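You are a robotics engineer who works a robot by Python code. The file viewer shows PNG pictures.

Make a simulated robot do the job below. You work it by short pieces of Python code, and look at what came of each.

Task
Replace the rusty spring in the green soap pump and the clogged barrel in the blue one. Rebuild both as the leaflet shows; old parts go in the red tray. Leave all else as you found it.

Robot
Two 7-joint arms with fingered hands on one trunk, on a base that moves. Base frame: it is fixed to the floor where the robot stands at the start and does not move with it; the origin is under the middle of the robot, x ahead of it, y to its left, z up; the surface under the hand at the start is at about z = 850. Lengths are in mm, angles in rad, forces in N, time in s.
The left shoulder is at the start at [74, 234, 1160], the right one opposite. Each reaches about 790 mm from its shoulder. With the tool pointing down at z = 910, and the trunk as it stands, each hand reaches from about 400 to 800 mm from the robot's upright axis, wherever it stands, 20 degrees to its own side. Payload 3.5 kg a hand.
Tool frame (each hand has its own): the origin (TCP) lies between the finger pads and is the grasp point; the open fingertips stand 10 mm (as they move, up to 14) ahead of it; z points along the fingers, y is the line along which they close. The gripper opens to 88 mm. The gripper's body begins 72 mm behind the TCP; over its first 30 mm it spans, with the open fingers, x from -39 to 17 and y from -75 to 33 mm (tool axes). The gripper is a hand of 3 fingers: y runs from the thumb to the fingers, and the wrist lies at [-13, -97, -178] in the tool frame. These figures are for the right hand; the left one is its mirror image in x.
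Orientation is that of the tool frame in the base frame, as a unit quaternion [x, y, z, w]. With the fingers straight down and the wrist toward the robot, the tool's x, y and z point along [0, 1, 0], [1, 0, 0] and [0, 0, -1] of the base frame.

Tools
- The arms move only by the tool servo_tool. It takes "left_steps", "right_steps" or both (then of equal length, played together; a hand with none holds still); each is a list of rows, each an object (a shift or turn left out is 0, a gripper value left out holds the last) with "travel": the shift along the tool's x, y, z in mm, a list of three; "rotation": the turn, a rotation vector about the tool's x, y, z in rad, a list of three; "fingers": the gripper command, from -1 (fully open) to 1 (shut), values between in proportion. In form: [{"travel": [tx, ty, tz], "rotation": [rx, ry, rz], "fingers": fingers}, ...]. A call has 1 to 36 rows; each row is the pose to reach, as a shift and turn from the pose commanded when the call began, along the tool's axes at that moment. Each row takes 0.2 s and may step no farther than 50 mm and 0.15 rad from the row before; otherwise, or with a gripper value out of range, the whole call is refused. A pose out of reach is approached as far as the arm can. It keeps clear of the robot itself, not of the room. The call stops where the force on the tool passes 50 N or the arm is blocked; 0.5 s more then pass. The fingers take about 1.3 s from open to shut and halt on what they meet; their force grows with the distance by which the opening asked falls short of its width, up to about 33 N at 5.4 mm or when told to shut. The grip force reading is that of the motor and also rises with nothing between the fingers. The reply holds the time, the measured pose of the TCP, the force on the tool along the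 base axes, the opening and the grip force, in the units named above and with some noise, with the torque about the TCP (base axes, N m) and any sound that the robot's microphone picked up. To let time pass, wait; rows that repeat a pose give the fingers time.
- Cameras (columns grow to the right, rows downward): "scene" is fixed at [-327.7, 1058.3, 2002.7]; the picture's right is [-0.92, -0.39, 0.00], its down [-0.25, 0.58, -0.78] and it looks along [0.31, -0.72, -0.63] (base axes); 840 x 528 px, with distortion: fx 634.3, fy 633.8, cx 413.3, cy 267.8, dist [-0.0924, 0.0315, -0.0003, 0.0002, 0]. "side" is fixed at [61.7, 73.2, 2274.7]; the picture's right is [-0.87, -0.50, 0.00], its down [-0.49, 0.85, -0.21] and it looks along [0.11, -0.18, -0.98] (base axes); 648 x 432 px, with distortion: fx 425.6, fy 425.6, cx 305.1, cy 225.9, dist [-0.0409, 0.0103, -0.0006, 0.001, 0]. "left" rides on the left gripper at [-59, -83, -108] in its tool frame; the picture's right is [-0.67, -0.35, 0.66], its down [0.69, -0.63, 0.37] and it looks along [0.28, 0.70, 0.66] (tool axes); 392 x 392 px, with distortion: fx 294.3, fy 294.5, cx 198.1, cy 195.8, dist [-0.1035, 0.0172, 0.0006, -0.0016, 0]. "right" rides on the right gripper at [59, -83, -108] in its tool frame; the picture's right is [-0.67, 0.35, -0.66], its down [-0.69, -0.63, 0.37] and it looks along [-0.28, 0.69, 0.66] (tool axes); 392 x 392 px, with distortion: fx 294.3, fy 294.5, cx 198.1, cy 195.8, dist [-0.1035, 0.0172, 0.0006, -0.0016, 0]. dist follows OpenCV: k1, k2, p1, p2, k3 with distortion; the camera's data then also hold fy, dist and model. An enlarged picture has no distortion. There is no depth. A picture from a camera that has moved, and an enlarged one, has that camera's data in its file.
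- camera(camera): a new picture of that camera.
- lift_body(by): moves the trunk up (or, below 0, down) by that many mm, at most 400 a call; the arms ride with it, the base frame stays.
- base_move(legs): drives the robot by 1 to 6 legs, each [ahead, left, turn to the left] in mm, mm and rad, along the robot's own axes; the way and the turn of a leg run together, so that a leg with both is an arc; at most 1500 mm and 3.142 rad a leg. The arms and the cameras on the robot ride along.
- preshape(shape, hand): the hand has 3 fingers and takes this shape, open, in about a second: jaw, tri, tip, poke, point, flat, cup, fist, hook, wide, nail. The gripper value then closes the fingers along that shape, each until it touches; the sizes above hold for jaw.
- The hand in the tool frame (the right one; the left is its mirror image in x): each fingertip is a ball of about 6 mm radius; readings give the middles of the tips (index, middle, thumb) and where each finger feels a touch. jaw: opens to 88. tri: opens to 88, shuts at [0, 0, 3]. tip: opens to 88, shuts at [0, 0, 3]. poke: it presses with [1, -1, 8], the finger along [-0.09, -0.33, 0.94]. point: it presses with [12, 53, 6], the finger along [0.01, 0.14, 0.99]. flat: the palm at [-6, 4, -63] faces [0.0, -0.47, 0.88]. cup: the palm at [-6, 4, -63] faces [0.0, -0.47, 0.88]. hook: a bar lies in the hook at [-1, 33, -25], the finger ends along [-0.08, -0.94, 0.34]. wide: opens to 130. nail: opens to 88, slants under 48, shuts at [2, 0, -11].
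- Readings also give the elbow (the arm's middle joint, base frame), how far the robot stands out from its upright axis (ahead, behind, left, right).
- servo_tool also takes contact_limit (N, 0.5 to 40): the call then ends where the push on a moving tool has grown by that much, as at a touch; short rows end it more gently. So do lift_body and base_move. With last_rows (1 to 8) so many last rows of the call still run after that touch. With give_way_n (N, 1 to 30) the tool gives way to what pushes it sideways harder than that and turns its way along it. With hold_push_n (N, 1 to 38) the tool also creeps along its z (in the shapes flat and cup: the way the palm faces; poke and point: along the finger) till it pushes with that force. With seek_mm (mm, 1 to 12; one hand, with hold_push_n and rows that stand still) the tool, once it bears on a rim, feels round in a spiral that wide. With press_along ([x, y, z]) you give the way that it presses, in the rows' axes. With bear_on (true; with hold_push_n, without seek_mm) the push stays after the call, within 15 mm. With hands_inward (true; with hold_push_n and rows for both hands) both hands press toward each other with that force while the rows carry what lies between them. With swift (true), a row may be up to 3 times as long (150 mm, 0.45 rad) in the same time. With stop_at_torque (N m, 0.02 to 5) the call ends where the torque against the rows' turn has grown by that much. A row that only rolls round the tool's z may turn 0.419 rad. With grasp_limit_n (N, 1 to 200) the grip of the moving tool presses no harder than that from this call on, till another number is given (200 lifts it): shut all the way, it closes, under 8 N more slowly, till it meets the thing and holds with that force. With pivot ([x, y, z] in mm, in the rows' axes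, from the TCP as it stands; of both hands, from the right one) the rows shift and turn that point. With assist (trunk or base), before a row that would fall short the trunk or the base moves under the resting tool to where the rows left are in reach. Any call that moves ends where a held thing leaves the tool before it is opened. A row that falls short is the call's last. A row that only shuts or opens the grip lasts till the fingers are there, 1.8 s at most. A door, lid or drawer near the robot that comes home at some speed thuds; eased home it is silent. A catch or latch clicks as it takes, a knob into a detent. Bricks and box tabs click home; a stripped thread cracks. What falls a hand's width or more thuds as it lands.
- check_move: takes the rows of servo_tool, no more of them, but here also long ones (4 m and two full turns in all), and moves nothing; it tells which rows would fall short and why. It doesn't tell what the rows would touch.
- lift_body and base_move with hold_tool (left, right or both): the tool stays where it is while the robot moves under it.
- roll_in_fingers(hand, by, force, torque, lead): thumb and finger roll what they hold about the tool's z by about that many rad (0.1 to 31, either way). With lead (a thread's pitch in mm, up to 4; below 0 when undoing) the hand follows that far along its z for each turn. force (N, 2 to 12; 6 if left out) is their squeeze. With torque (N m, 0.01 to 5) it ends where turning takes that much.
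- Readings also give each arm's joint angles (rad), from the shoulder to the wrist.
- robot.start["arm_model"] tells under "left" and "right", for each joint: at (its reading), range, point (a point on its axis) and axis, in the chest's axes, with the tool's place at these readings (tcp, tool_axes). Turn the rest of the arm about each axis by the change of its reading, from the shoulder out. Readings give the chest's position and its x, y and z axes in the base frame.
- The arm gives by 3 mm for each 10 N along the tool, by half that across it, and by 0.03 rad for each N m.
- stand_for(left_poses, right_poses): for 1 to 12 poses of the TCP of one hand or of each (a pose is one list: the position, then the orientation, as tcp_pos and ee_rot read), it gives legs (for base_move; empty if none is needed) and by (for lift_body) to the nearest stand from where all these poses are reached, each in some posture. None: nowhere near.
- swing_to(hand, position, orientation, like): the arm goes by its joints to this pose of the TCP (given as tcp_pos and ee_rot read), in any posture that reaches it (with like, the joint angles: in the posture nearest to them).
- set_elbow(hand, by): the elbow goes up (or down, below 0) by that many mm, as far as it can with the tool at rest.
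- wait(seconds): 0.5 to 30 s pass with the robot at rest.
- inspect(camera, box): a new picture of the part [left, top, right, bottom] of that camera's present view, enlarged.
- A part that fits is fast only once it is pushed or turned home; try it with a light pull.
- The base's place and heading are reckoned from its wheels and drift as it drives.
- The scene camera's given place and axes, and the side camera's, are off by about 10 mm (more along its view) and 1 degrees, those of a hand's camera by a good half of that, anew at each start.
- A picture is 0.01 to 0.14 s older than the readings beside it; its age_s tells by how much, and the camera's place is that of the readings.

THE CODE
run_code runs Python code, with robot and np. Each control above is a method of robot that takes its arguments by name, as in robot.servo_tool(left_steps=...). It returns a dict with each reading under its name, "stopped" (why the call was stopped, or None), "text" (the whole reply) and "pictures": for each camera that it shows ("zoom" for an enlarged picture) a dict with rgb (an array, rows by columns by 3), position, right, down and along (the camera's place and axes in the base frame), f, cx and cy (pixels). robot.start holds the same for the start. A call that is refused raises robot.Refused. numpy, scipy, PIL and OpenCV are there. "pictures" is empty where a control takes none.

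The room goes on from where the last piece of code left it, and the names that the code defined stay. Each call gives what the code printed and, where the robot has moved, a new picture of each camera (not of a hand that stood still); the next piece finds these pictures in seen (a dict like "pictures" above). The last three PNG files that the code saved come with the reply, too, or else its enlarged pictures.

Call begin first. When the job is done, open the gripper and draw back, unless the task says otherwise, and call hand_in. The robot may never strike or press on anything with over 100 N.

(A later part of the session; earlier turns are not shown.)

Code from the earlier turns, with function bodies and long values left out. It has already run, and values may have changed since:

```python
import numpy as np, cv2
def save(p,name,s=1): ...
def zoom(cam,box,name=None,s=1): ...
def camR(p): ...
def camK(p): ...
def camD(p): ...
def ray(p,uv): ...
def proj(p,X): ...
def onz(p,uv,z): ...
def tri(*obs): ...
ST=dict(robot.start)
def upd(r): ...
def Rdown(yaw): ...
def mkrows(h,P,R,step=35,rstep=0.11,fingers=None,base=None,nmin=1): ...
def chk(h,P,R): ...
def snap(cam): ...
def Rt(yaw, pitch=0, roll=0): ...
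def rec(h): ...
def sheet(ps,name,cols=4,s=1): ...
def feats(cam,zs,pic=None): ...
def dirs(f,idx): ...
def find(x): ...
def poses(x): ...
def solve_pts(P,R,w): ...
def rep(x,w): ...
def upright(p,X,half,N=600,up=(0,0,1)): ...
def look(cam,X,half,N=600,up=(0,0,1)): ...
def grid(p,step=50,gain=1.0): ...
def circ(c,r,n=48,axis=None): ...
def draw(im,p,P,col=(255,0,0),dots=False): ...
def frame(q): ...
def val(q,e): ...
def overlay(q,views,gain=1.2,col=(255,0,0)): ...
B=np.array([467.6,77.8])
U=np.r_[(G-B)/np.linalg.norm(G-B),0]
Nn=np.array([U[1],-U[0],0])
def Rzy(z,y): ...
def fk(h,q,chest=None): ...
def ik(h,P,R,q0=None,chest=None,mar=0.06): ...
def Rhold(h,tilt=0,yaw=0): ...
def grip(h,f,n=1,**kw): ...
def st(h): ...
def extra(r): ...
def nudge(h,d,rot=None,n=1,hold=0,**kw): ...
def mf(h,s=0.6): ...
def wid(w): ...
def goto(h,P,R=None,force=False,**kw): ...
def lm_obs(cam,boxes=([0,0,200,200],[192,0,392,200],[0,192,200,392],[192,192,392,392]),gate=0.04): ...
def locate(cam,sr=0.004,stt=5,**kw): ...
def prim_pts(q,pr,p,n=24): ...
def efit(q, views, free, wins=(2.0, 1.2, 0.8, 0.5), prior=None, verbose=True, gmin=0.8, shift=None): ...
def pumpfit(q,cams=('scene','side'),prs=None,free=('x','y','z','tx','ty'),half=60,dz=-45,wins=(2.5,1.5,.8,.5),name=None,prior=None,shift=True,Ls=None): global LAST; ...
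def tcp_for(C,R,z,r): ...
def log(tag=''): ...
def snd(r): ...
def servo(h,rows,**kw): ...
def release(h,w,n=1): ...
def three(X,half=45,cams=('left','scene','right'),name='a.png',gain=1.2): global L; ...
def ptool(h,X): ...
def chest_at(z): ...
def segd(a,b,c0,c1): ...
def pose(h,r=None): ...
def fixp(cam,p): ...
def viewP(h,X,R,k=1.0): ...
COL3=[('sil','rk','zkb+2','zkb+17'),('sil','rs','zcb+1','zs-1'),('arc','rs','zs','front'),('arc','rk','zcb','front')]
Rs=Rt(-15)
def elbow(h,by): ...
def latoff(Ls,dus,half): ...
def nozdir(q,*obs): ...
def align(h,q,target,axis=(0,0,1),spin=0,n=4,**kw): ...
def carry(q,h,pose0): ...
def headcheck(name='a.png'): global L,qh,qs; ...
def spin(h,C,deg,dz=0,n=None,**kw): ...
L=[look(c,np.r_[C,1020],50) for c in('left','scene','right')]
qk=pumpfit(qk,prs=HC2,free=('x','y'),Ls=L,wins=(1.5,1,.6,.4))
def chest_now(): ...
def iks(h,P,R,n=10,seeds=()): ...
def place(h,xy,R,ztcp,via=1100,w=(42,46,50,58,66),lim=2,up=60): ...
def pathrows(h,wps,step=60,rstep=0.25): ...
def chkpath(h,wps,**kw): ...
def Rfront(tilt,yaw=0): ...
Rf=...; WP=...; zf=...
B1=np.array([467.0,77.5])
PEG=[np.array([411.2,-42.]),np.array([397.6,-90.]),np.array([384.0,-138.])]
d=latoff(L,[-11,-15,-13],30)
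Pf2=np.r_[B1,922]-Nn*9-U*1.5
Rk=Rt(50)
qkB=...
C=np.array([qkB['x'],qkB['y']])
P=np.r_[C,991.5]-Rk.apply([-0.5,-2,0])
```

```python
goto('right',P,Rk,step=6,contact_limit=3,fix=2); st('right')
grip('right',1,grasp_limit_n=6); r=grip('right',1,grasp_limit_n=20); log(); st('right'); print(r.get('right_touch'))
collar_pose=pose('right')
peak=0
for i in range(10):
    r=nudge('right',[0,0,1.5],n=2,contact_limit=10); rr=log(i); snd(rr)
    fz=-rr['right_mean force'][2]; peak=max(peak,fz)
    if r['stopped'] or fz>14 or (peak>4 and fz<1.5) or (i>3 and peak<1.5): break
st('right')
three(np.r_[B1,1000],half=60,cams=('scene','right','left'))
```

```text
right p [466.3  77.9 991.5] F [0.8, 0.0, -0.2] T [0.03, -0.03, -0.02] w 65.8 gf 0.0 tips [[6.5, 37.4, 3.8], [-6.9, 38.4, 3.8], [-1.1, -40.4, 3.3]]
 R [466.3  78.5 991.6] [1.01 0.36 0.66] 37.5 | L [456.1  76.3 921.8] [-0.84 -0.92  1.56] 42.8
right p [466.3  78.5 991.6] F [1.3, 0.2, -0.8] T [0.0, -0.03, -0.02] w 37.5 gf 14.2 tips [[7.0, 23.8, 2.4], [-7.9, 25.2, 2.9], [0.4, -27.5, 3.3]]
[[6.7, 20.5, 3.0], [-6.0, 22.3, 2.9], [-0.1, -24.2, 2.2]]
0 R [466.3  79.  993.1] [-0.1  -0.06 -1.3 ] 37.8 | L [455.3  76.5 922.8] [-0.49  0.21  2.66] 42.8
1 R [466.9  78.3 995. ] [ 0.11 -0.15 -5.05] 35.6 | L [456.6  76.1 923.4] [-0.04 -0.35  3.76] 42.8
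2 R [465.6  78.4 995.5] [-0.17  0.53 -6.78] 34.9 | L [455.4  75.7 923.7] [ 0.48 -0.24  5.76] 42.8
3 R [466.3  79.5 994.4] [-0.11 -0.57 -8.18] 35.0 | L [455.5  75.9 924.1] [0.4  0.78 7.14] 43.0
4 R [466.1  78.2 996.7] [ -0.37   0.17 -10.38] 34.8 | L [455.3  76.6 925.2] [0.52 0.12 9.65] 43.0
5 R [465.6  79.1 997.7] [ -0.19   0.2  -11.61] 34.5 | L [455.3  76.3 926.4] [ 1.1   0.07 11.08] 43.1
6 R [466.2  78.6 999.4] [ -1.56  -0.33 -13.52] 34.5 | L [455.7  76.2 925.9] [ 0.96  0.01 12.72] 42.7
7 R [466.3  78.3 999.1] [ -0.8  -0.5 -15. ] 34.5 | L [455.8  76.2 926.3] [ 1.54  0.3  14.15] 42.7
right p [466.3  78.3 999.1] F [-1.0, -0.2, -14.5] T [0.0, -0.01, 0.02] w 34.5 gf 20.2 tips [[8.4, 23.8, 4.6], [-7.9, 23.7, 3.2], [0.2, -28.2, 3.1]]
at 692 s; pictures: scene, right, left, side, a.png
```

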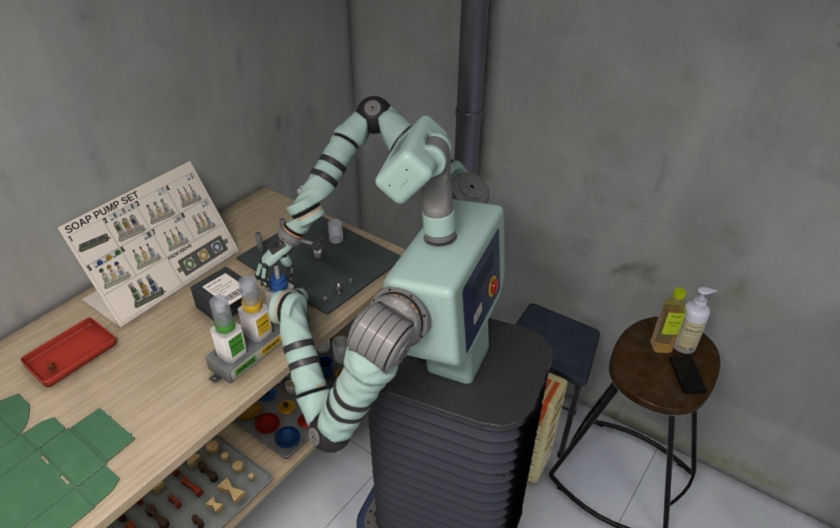

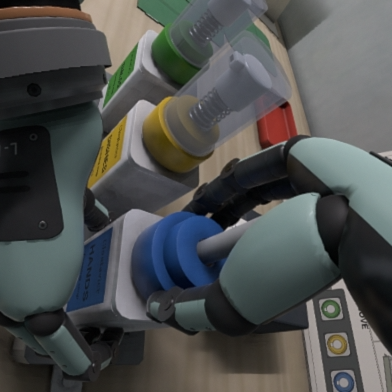

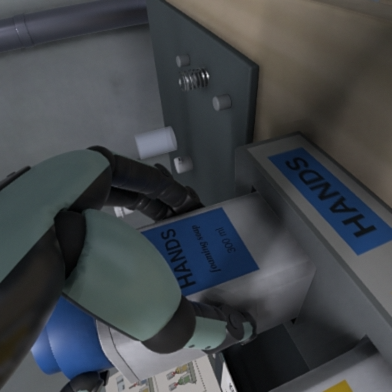

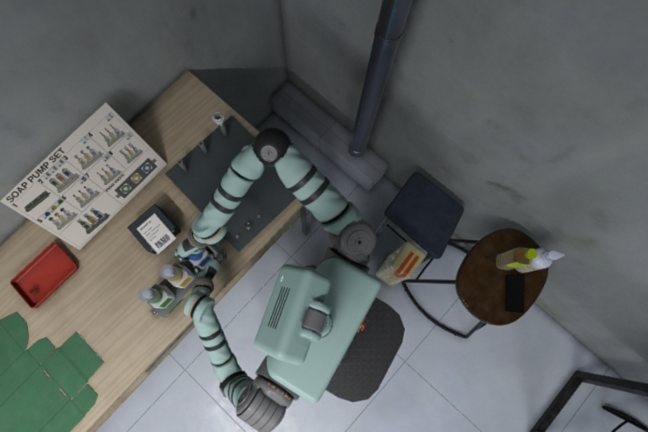

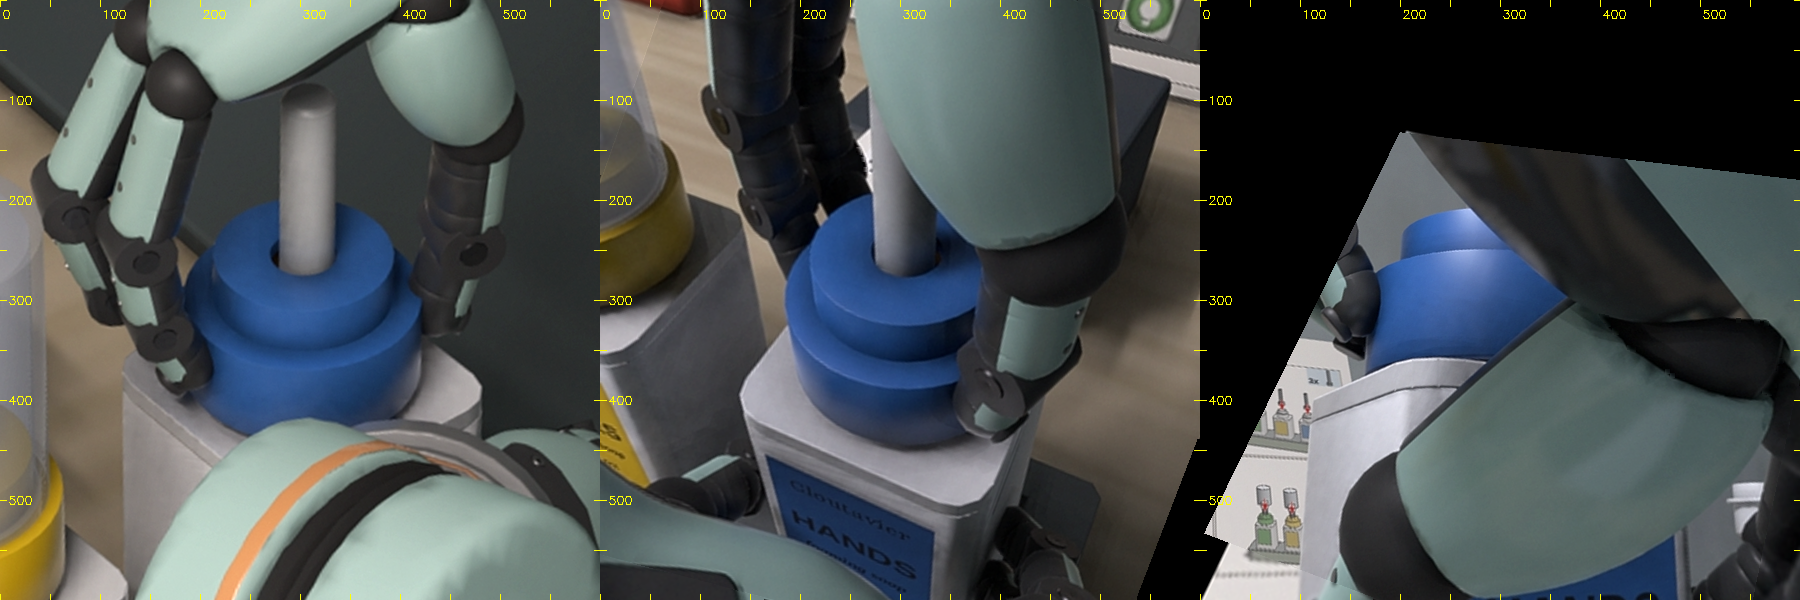

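```python
nudge('right',[0,0,-11],n=6); log()
def tq(tag=''):
    T=[];TL=[]
    for i in range(2):
        r=upd(robot.wait(seconds=0.5)); T.append(r['right_ft_torque']); TL.append(r['left_ft_torque'])
    yaw=np.degrees(np.arctan2(*pose('right')[1].apply([0,1,0])[[1,0]]))
    print(tag,'yaw',round(yaw,1),'T',np.mean(T,0),'TL',np.mean(TL,0),'F',np.array(r['right_mean force']),'p',np.array(r['right_tcp_pos']),r['right_fingertips'])
tq('start')
for i in range(3):
    r=spin('right',C,3,n=2,stop_at_torque=0.3); tq(i)
    if r['stopped']: break
three(np.r_[B1,1000],half=60,cams=('scene','right','left'))
```

```text
R [467.   78.9 992.3] [ 1.01  1.42 -2.31] 34.5 | L [456.5  76.6 921.6] [-0.09 -1.95  1.89] 42.8
start yaw 49.9 T [0.01 0.01 0.04] TL [ 0.07 -0.04 -0.07] F [ 0.1   1.43 -2.26] p [467.   78.9 992.4] [[8.4, 23.8, 4.6], [-7.9, 23.7, 3.2], [0.2, -28.2, 3.1]]
0 yaw 52.5 T [ 0.01 -0.01 -0.07] TL [ 0.06 -0.08  0.04] F [ 0.82  0.67 -2.14] p [466.9  79.1 992.5] [[7.2, 23.0, 2.8], [-7.4, 24.2, 3.0], [0.6, -28.1, 2.9]]
1 yaw 55.3 T [-0.04  0.   -0.25] TL [ 0.03 -0.04  0.1 ] F [ 1.45  0.23 -2.87] p [467.   79.2 992.6] [[7.2, 23.0, 2.8], [-7.4, 24.2, 3.0], [1.6, -27.5, 3.2]]
2 yaw 58.1 T [-0.01  0.01 -0.28] TL [ 0.02 -0.03  0.15] F [ 0.35  0.52 -2.69] p [466.4  79.5 993.3] [[7.2, 23.0, 2.8], [-7.4, 24.2, 3.0], [-0.9, -27.8, 2.8]]
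at 701 s; pictures: scene, right, left, side, a.png
```

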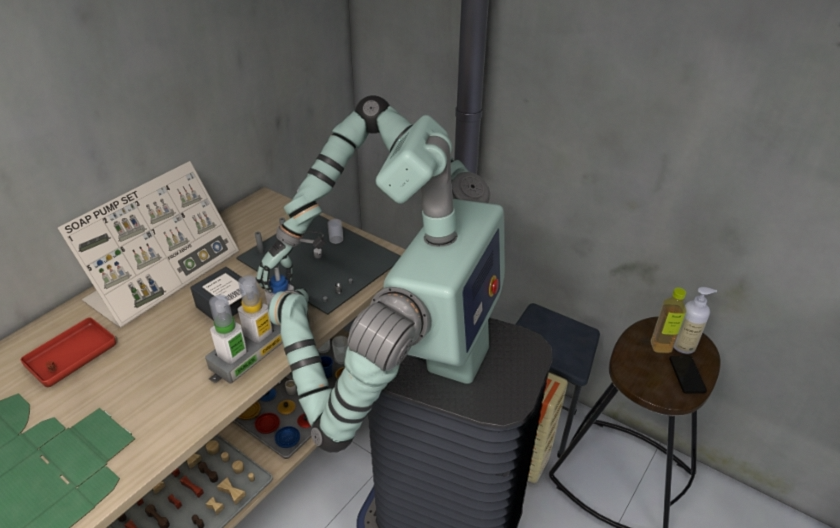

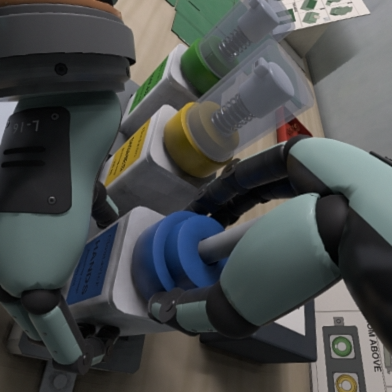

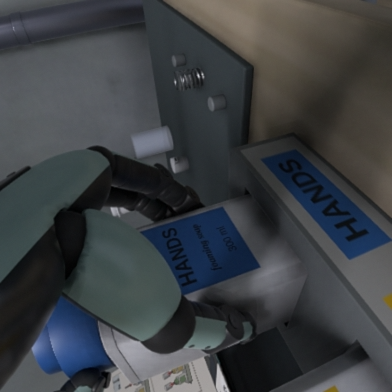

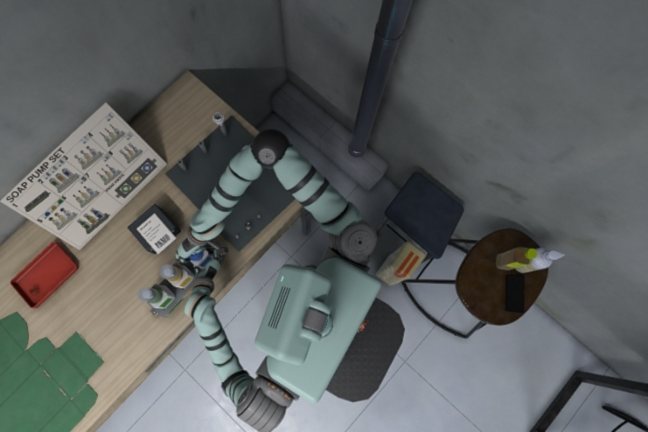

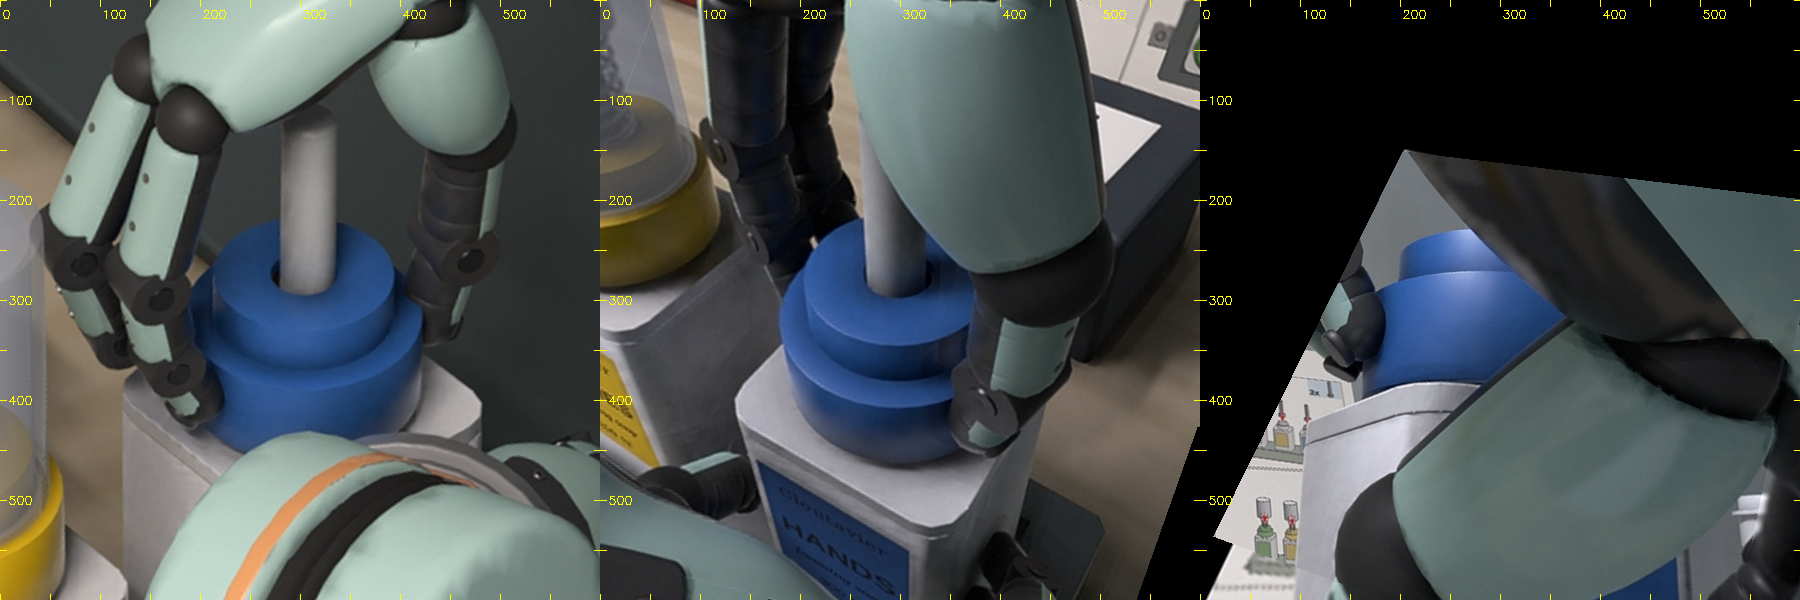

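```python
r=spin('right',C,-4,n=2); tq('back')
servo('right',[{'fingers':wid(x)} for x in (48,52,58,64)],grasp_limit_n=6)
Lref=look('scene',np.r_[C,995],32)
r=spin('right',C,-30,contact_limit=3); tq('regrip')
P2=np.r_[C,991]-pose('right')[1].apply([-0.5,-2,0])
goto('right',P2,fix=1,contact_limit=3)
grip('right',1,grasp_limit_n=6); r=grip('right',1,grasp_limit_n=26); tq('gripped')
for i in range(8):
    r=spin('right',C,4,n=2,stop_at_torque=0.3); tq(i)
    if r['stopped'] or abs(ST['right_ft_torque'][2])>0.7: break
three(np.r_[B1,1000],half=60,cams=('scene','right','left'))
```

```text
back yaw 54.6 T [ 0.02 -0.01 -0.12] TL [-0.02  0.01  0.12] F [-0.32  0.87 -2.94] p [466.7  78.9 992.8] [[7.2, 23.0, 2.8], [-7.4, 24.2, 3.0], [-2.5, -28.0, 1.8]]
regrip yaw 24.7 T [ 0.01  0.01 -0.01] TL [ 0.    0.02 -0.01] F [-0.04  0.11  0.02] p [467.9  77.8 992.4] [[8.1, 36.7, 4.2], [-8.3, 37.9, 2.9], [0.2, -40.0, 2.6]]
gripped yaw 24.8 T [-0.01  0.01  0.11] TL [-0.04  0.01 -0.06] F [-0.95  0.26  0.12] p [466.3  79.1 990.8] [[8.0, 22.8, 3.1], [-7.3, 24.4, 3.0], [-1.5, -27.5, 2.5]]
0 yaw 28.6 T [ 0.03 -0.05  0.  ] TL [ 0.09 -0.02 -0.03] F [ 0.83  1.55 -0.07] p [466.3  78.5 989.7] [[7.9, 24.1, 3.2], [-7.1, 25.0, 3.3], [1.6, -28.1, 1.8]]
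1 yaw 32.3 T [ 0.02  0.03 -0.21] TL [ 0.01 -0.01  0.13] F [-0.47  0.66 -0.01] p [466.9  78.5 989.4] [[7.9, 24.1, 3.2], [-8.7, 24.5, 2.9], [1.8, -26.9, 2.3]]
2 yaw 36.4 T [-0.04  0.07 -0.26] TL [-0.01 -0.03  0.17] F [-0.67  0.57 -0.06] p [467.8  79.5 989.3] [[8.3, 23.7, 2.6], [-7.6, 24.3, 2.8], [-0.8, -26.9, 1.7]]
3 yaw 40.6 T [ 0.03 -0.01 -0.07] TL [-0.04  0.03  0.06] F [-1.56  0.62 -0.12] p [467.6  80.  989.6] [[8.4, 23.1, 4.0], [-7.4, 25.0, 2.8], [-2.0, -27.2, 1.8]]
4 yaw 44.7 T [ 0.05 -0.04 -0.01] TL [-0.06  0.03  0.  ] F [-0.97 -0.04 -0.22] p [465.5  80.2 990.1] [[7.7, 22.9, 2.8], [-8.1, 25.1, 2.2], [-1.1, -27.1, 2.8]]
5 yaw 48.5 T [-0.02  0.01 -0.11] TL [-0.1   0.04 -0.01] F [-1.04  0.03 -0.04] p [466.6  79.2 990.1] [[7.7, 22.9, 2.8], [-6.8, 23.8, 3.0], [1.0, -27.1, 1.7]]
6 yaw 52.8 T [ 0.   -0.01 -0.02] TL [ 0.03  0.01 -0.04] F [0.27 1.21 0.08] p [465.8  78.6 989.9] [[7.7, 22.9, 2.8], [-7.0, 25.2, 2.6], [-1.0, -28.0, 1.9]]
7 yaw 56.6 T [ 0.01 -0.01 -0.03] TL [ 0.02  0.01 -0.04] F [-1.27  1.62 -0.13] p [466.   78.6 991.2] [[7.7, 22.9, 2.8], [-7.0, 25.2, 2.6], [0.0, -27.4, 1.7]]
at 725 s; pictures: scene, side, a.png
```

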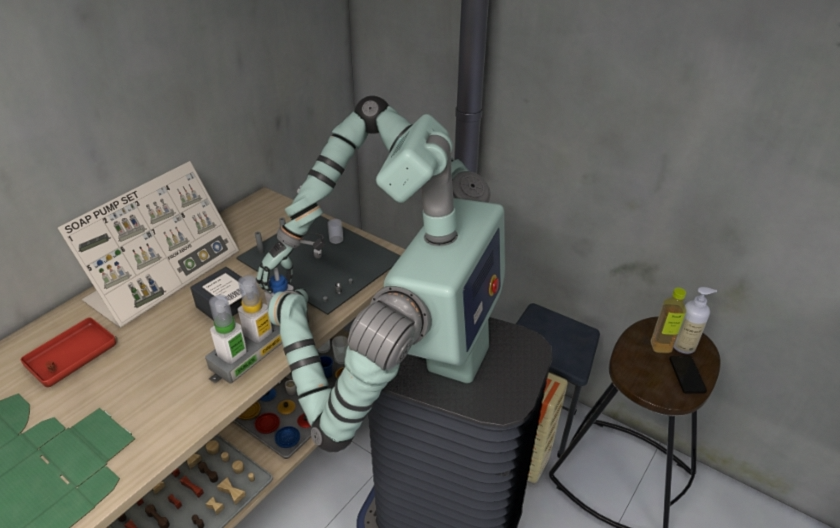

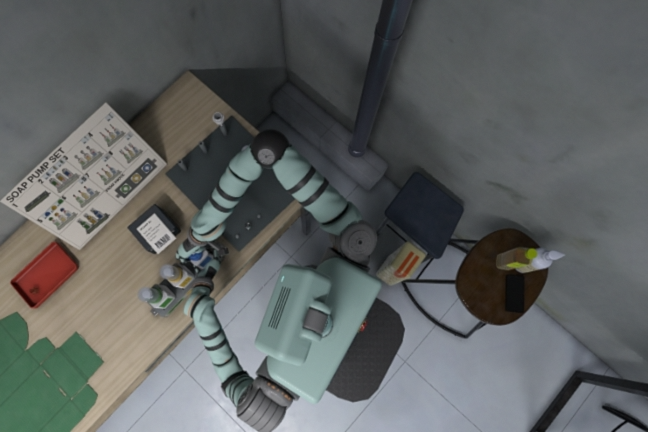

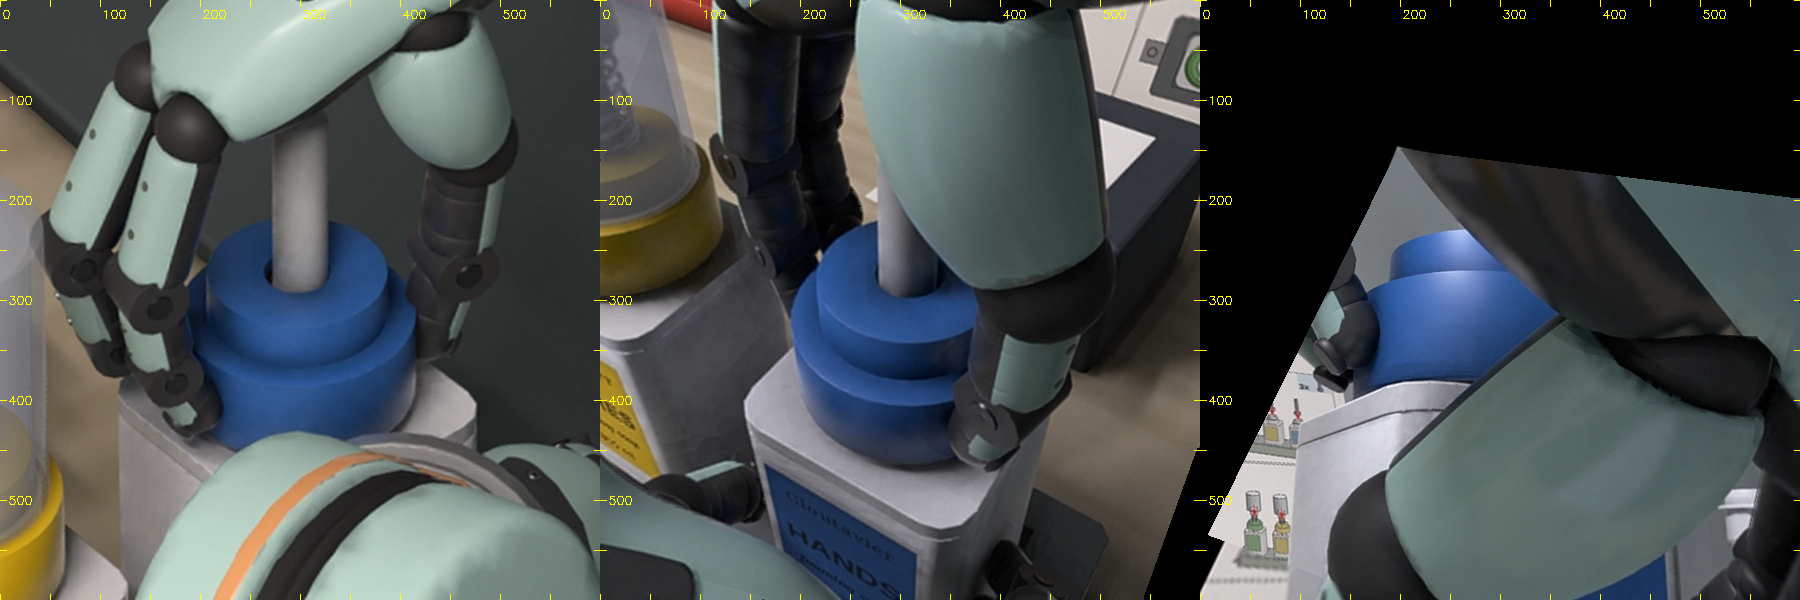

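```python
r=nudge('right',[0,0,4],n=4,contact_limit=4); log()
r=nudge('right',[0,0,-(pose('right')[0][2]-990.5)],n=2); log()
servo('right',[{'fingers':wid(x)} for x in (48,52,58,64)],grasp_limit_n=6)
nudge('right',[0,0,80],n=8,contact_limit=3)
goto('right',np.r_[480,-80,1130],Rt(25))
servo('left',[{'fingers':wid(x)} for x in (56,60,68)],grasp_limit_n=6)
goto('left',Pf2-zf*35+[0,0,10],Rf,step=10,contact_limit=3)
goto('left',WP[3][0],Rf,step=15,contact_limit=3)
for P_,R_ in WP[2::-1]: goto('left',np.array(P_,float),R_)
grip('left',wid(14))
print(ST['left_joint angles'])
for yw,k in ((5,1.2),(10,1.2),(0,1.25)):
    Rv=Rhold('left',10,yw); Pv=viewP('left',np.r_[B,1020],Rv,k); print(Pv,(Pv[:2]-B)@Nn[:2],(Pv[:2]-B)@U[:2])
    chkpath('left',[((400,300,1130),Rv),(Pv+[0,0,140],Rv),(Pv,Rv)])
```

```text
> stopped in row 4 (right hand): the force on the tool changed by as much as was asked; the commanded pose now lies on the row's line, as far along as the tool got
 R [467.2  79.7 992.6] [-0.73 -0.2  -2.14] 32.8 | L [456.3  76.7 922.2] [1.43 0.15 1.57] 42.4
 R [467.1  78.3 991. ] [-0.87  1.43  1.23] 34.6 | L [456.2  76.8 921.9] [ 0.91 -1.95 -2.21] 42.5
goto err right [-0.8 -1.2 -1.5] [ 0.51 -0.05  0.16]
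goto err left [2.52 0.58 0.5 ] [0.15 0.15 0.47]
goto err left [ 2.1 -1.5  0.2] [ 0.25 -0.26 -0.31]
[0.77, 1.223, -0.002, 1.841, 2.197, -1.953, 0.548]
[386.67 203.31 970.36] -106.52693441924204 104.65824723478829
11 every row is in reach
left fingertips at the last pose, as now bent (base frame): [[398.0, 198.0, 977.0], [399.0, 201.0, 963.0], [372.0, 203.0, 970.0]]
[376.04 195.78 970.36] -115.24313454483205 94.97555691493109
12 every row is in reach
left fingertips at the last pose, as now bent (base frame): [[388.0, 192.0, 976.0], [388.0, 194.0, 963.0], [361.0, 194.0, 970.0]]
[392.52 220.05 971.5 ] -104.50000000000003 122.2801925963855
11 every row is in reach
left fingertips at the last pose, as now bent (base frame): [[403.0, 214.0, 978.0], [404.0, 216.0, 964.0], [377.0, 221.0, 971.0]]
at 750 s; pictures: scene, right, left, side
```

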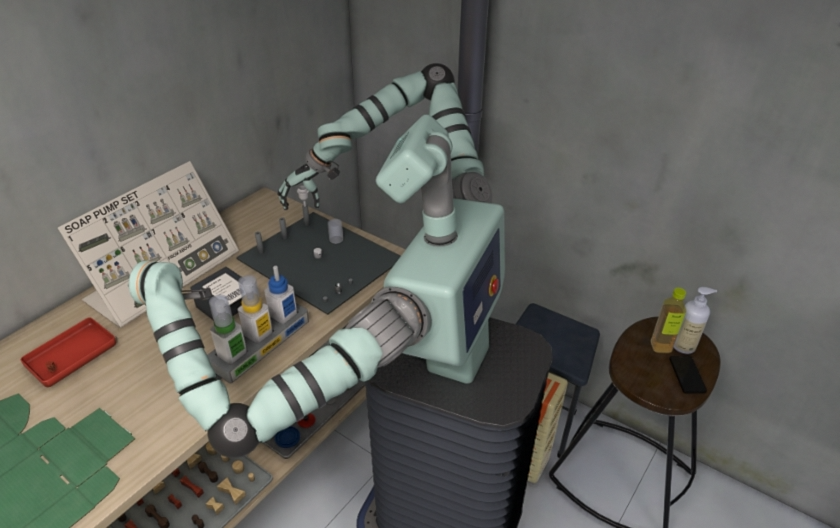

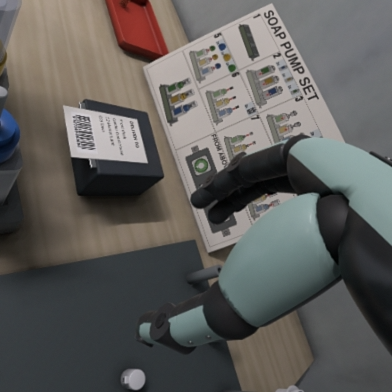

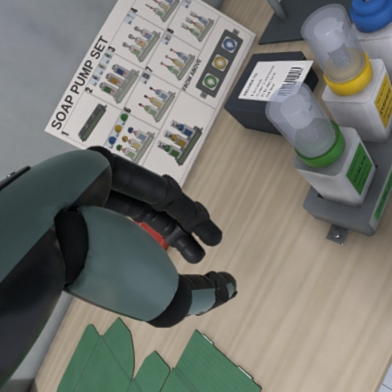

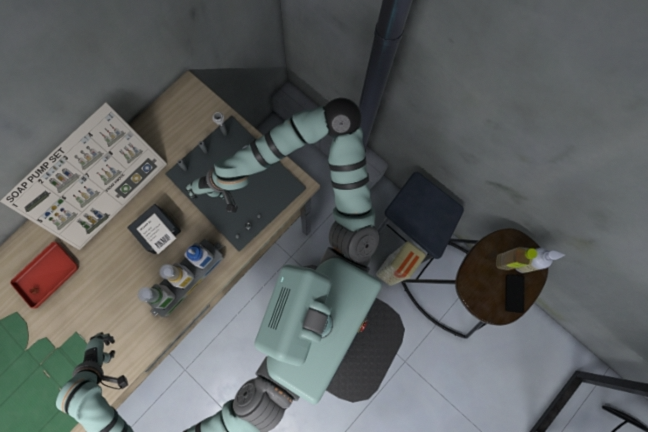

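```python
RvB=Rhold('left',10,0); PvB=viewP('left',np.r_[B,1020],RvB,1.12); print(PvB)
goto('left',np.array([400,300,1130.]),RvB); goto('left',PvB+[0,0,140],RvB); goto('left',PvB,RvB,step=20,contact_limit=4); print(ST['left_joint angles'],ST['left_elbow'])
for yw in (-30,-15,0):
    chkpath('right',[(np.r_[B1,1100],Rt(yw)),(np.r_[B1,991],Rt(yw)),(np.r_[B1,991],Rt(55))])
three(np.r_[B1,1000],half=50,cams=('left','scene','side'))
```

```text
[406.56 193.61 968.55]
goto err left [ 0.04 -0.81 -1.85] [-0.09  0.38 -0.12]
goto err left [ 0.64  2.89 -1.75] [ 0.04 -0.04 -0.1 ]
[0.079, 0.517, -0.051, 2.018, 1.983, -1.121, 0.724] [80.2, 457.7, 917.0]
12 every row is in reach
right fingertips at the last pose, as now bent (base frame): [[480.0, 111.0, 988.0], [492.0, 103.0, 989.0], [442.0, 45.0, 989.0]]
10 every row is in reach
right fingertips at the last pose, as now bent (base frame): [[480.0, 111.0, 988.0], [492.0, 103.0, 989.0], [442.0, 45.0, 989.0]]
9 every row is in reach
right fingertips at the last pose, as now bent (base frame): [[480.0, 111.0, 988.0], [492.0, 103.0, 989.0], [442.0, 45.0, 989.0]]
at 761 s; pictures: scene, left, side, a.png
```

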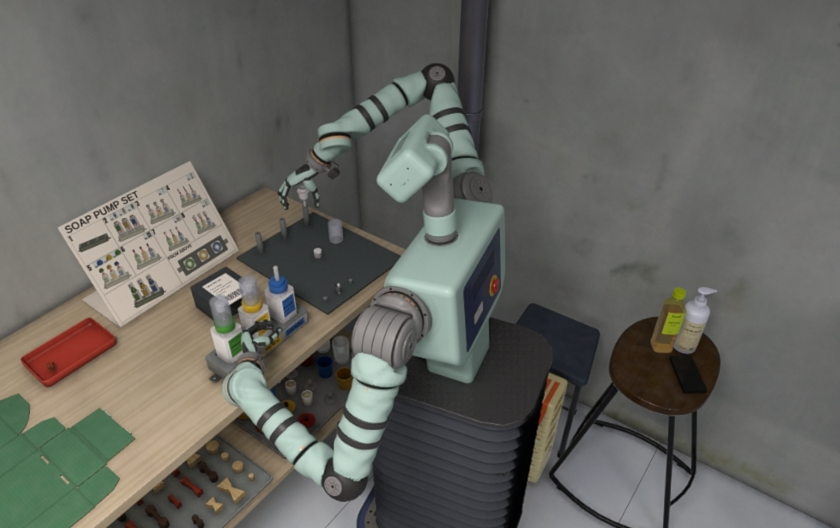

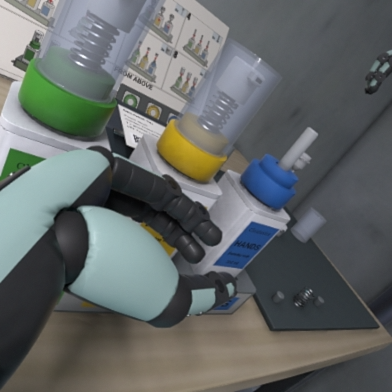

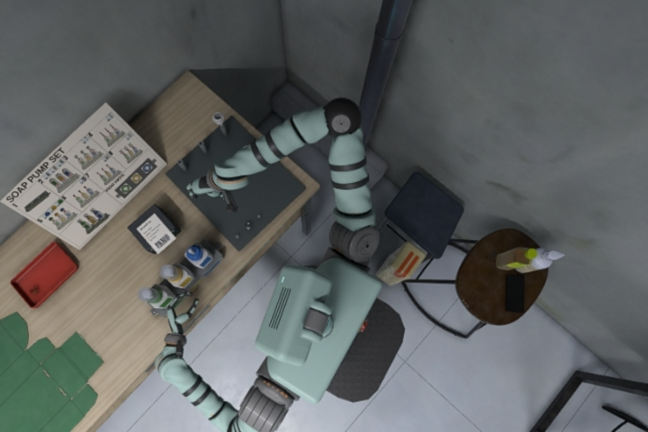

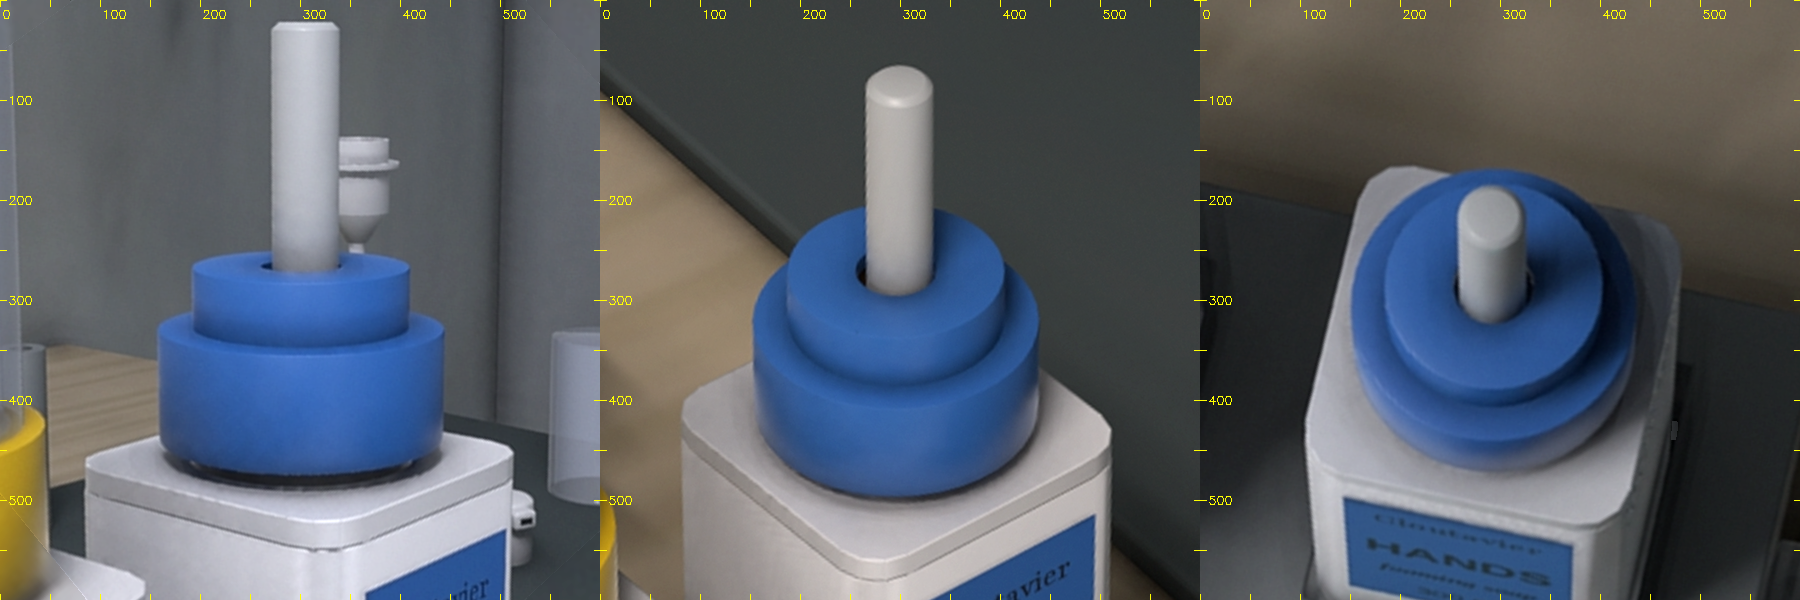

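```python
qkB=pumpfit(dict(qkB,tx=0,ty=0),prs=COL3,free=('x','y','z'),Ls=L,wins=(2,1.5,1,.6,.4))
C=np.array([qkB['x'],qkB['y']]); CL=[L[0]]
goff=np.array([-0.5,-2,0])
def gopen(h='right',ws=(48,52,58,64)): return servo(h,[{'fingers':wid(x)} for x in ws],grasp_limit_n=6)
def setyaw(yaw,z,step=8):
    p,R=pose('right'); y0=np.degrees(np.arctan2(*R.apply([0,1,0])[[1,0]]))
    if abs(yaw-y0)>2: spin('right',C,yaw-y0,n=int(abs(yaw-y0)/step)+1)
    goto('right',np.r_[C,z]-Rt(yaw).apply(goff),Rt(yaw),fix=1,contact_limit=3)
goto('right',np.r_[C,1110],Rt(10)); goto('right',np.r_[C,1060]-Rt(-25).apply(goff),Rt(-25),step=15)
goto('right',np.r_[C,1015]-Rt(-25).apply(goff),Rt(-25),step=10,contact_limit=3)
turned=28; zc=991.5
for k in range(2):
    setyaw(-25,zc)
    grip('right',1,grasp_limit_n=6); grip('right',1,grasp_limit_n=12)
    r=spin('right',C,80,dz=0.6,stop_at_torque=0.3); turned+=80; tq(turned); zc+=0.6
    r=nudge('right',[0,0,3.5],n=3); log(); CL.append(look('left',np.r_[B1,1000],50))
    r=nudge('right',[0,0,-3.5],n=3)
    gopen()
CL.append(look('left',np.r_[B1,1000],50))
sheet([grid(p,gain=1.2) for p in CL],'a.png',2)
```

```text
{'x': 467.41, 'y': 78.29, 'z': 1060.09} med 0.072 inl 0.72 shifts [ 0.86 -0.73  0.13 -0.01 -0.28 -0.04]
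goto err right [-2.11  1.01  1.5 ] [-0.16 -0.01  0.14]
108 yaw 55.0 T [-0.03  0.01 -0.01] TL [-0.    0.01 -0.01] F [ 0.37 -0.7   1.59] p [467.   79.6 992.5] [[7.5, 23.8, 3.0], [-8.0, 24.8, 2.8], [0.5, -28.4, 3.1]]
 R [467.1  80.1 995.7] [-0.06 -0.19 -0.83] 39.1 | L [404.1 197.2 967.7] [ 0.03 -0.47  0.01] 14.4
goto err right [-1.93  0.9   0.4 ] [ 0.06 -0.1   0.09]
188 yaw 55.1 T [ 0.01 -0.01 -0.01] TL [-0.   -0.03  0.01] F [ 0.05 -0.51  0.05] p [469.3  77.8 993.7] [[8.3, 23.6, 2.0], [-8.2, 24.8, 3.4], [0.2, -28.5, 2.1]]
 R [468.1  79.3 996.5] [ 0.06  0.47 -0.96] 38.5 | L [404.  197.3 967.7] [ 0.1   0.2  -0.06] 14.4
at 795 s; pictures: scene, right, side, a.png
```

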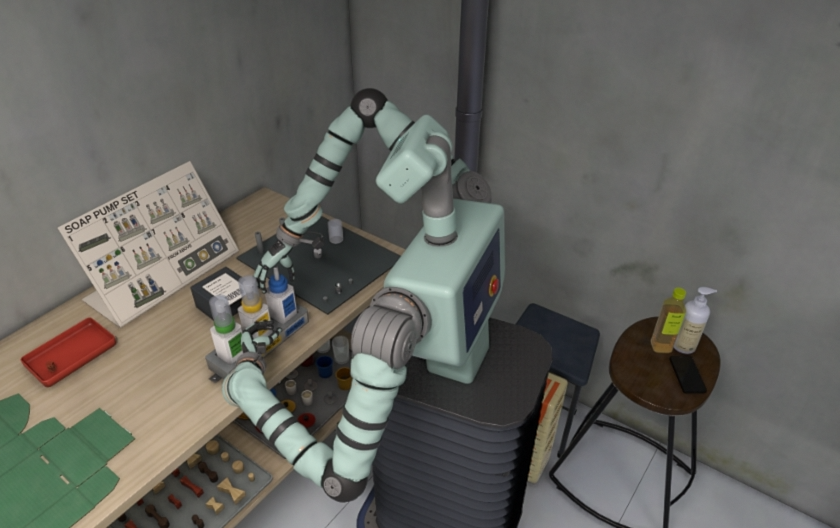

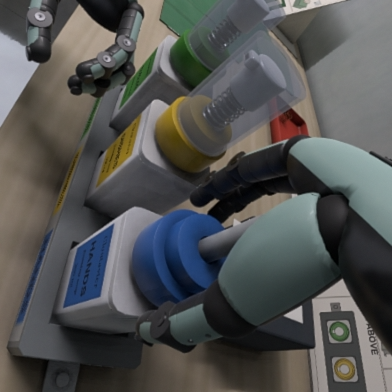

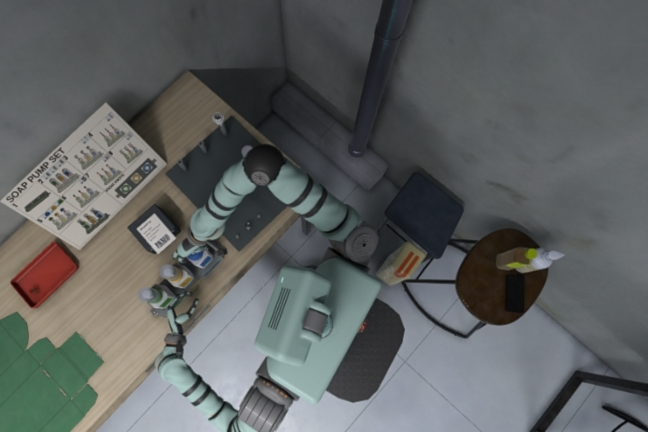

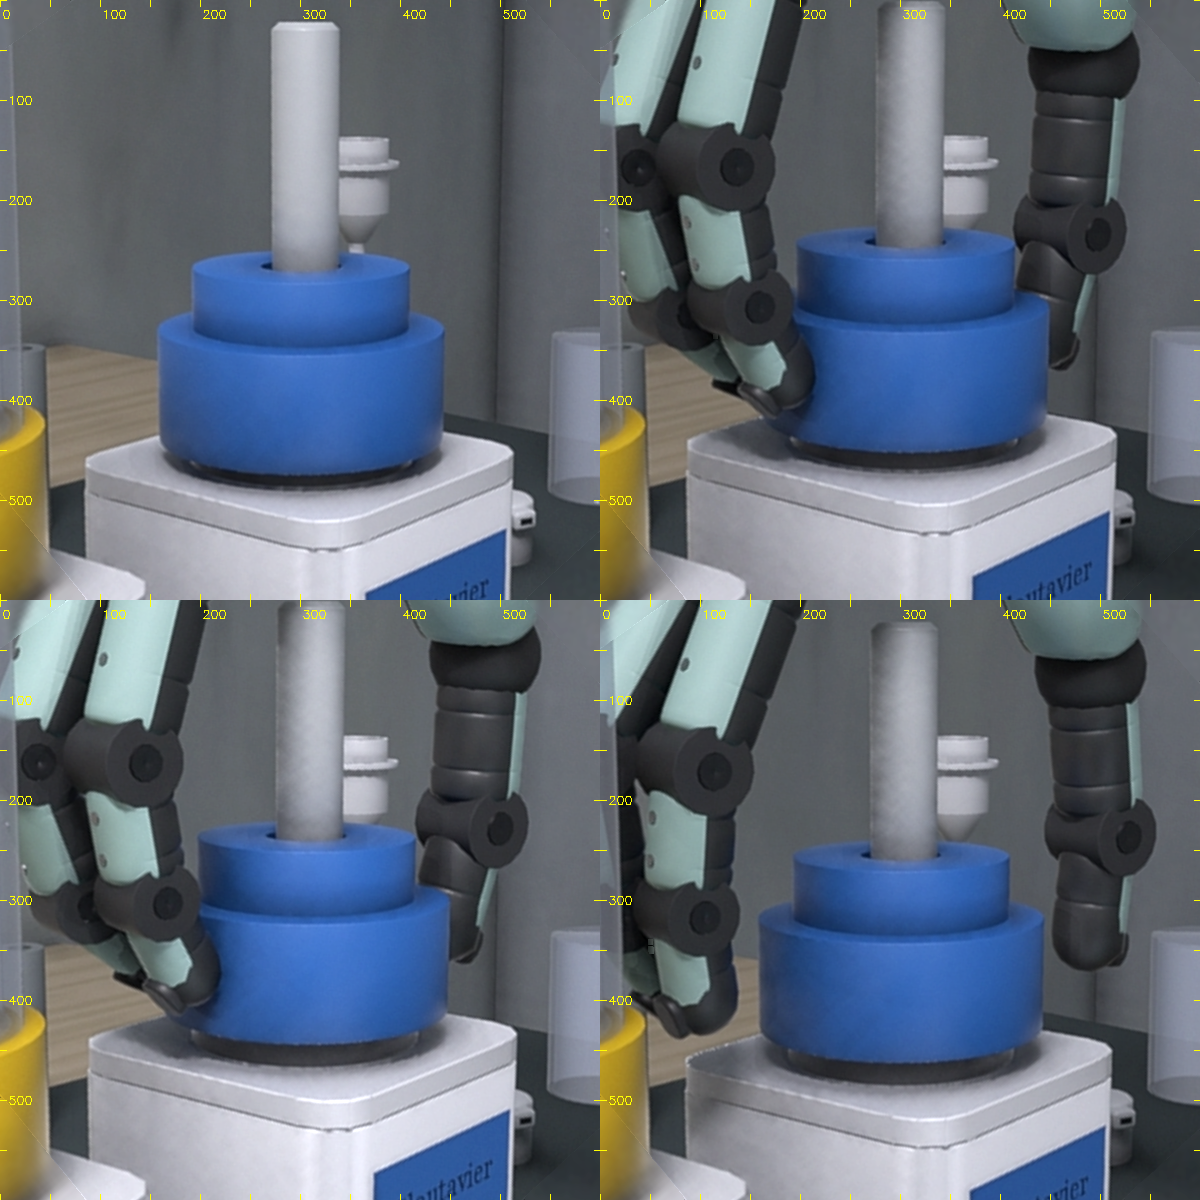

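```python
zc+=0.6; CL=[]
for k in range(4):
    setyaw(-25,zc)
    grip('right',1,grasp_limit_n=6); grip('right',1,grasp_limit_n=12)
    r=spin('right',C,80,dz=0.9,stop_at_torque=0.3); turned+=80; snd(r); zc+=0.9
    r=nudge('right',[0,0,3.5],n=3); f=mf('right',2.0); print(turned,f,ST['right_tcp_pos']); CL.append(look('left',np.r_[B1,1000],50))
    if f[2]>-0.5: break
    r=nudge('right',[0,0,-3.5],n=3)
    gopen()
sheet([grid(p,gain=1.2) for p in CL],'a.png',2)
```

```text
goto err right [-0.93 -0.8   1.6 ] [ 0.19  0.12 -0.42]
268 [-0.01 -0.2  -0.77] [465.4, 78.4, 998.0]
348 [-0.07 -0.2  -0.72] [467.1, 78.1, 999.3]
428 [ 0.19  0.29 -0.77] [466.4, 78.0, 999.2]
goto err right [-1.93 -1.4   0.2 ] [ 0.12 -0.19 -0.16]
508 [-0.29 -0.54 -0.74] [469.2, 79.2, 1000.8]
at 860 s; pictures: scene, right, side, a.png
```

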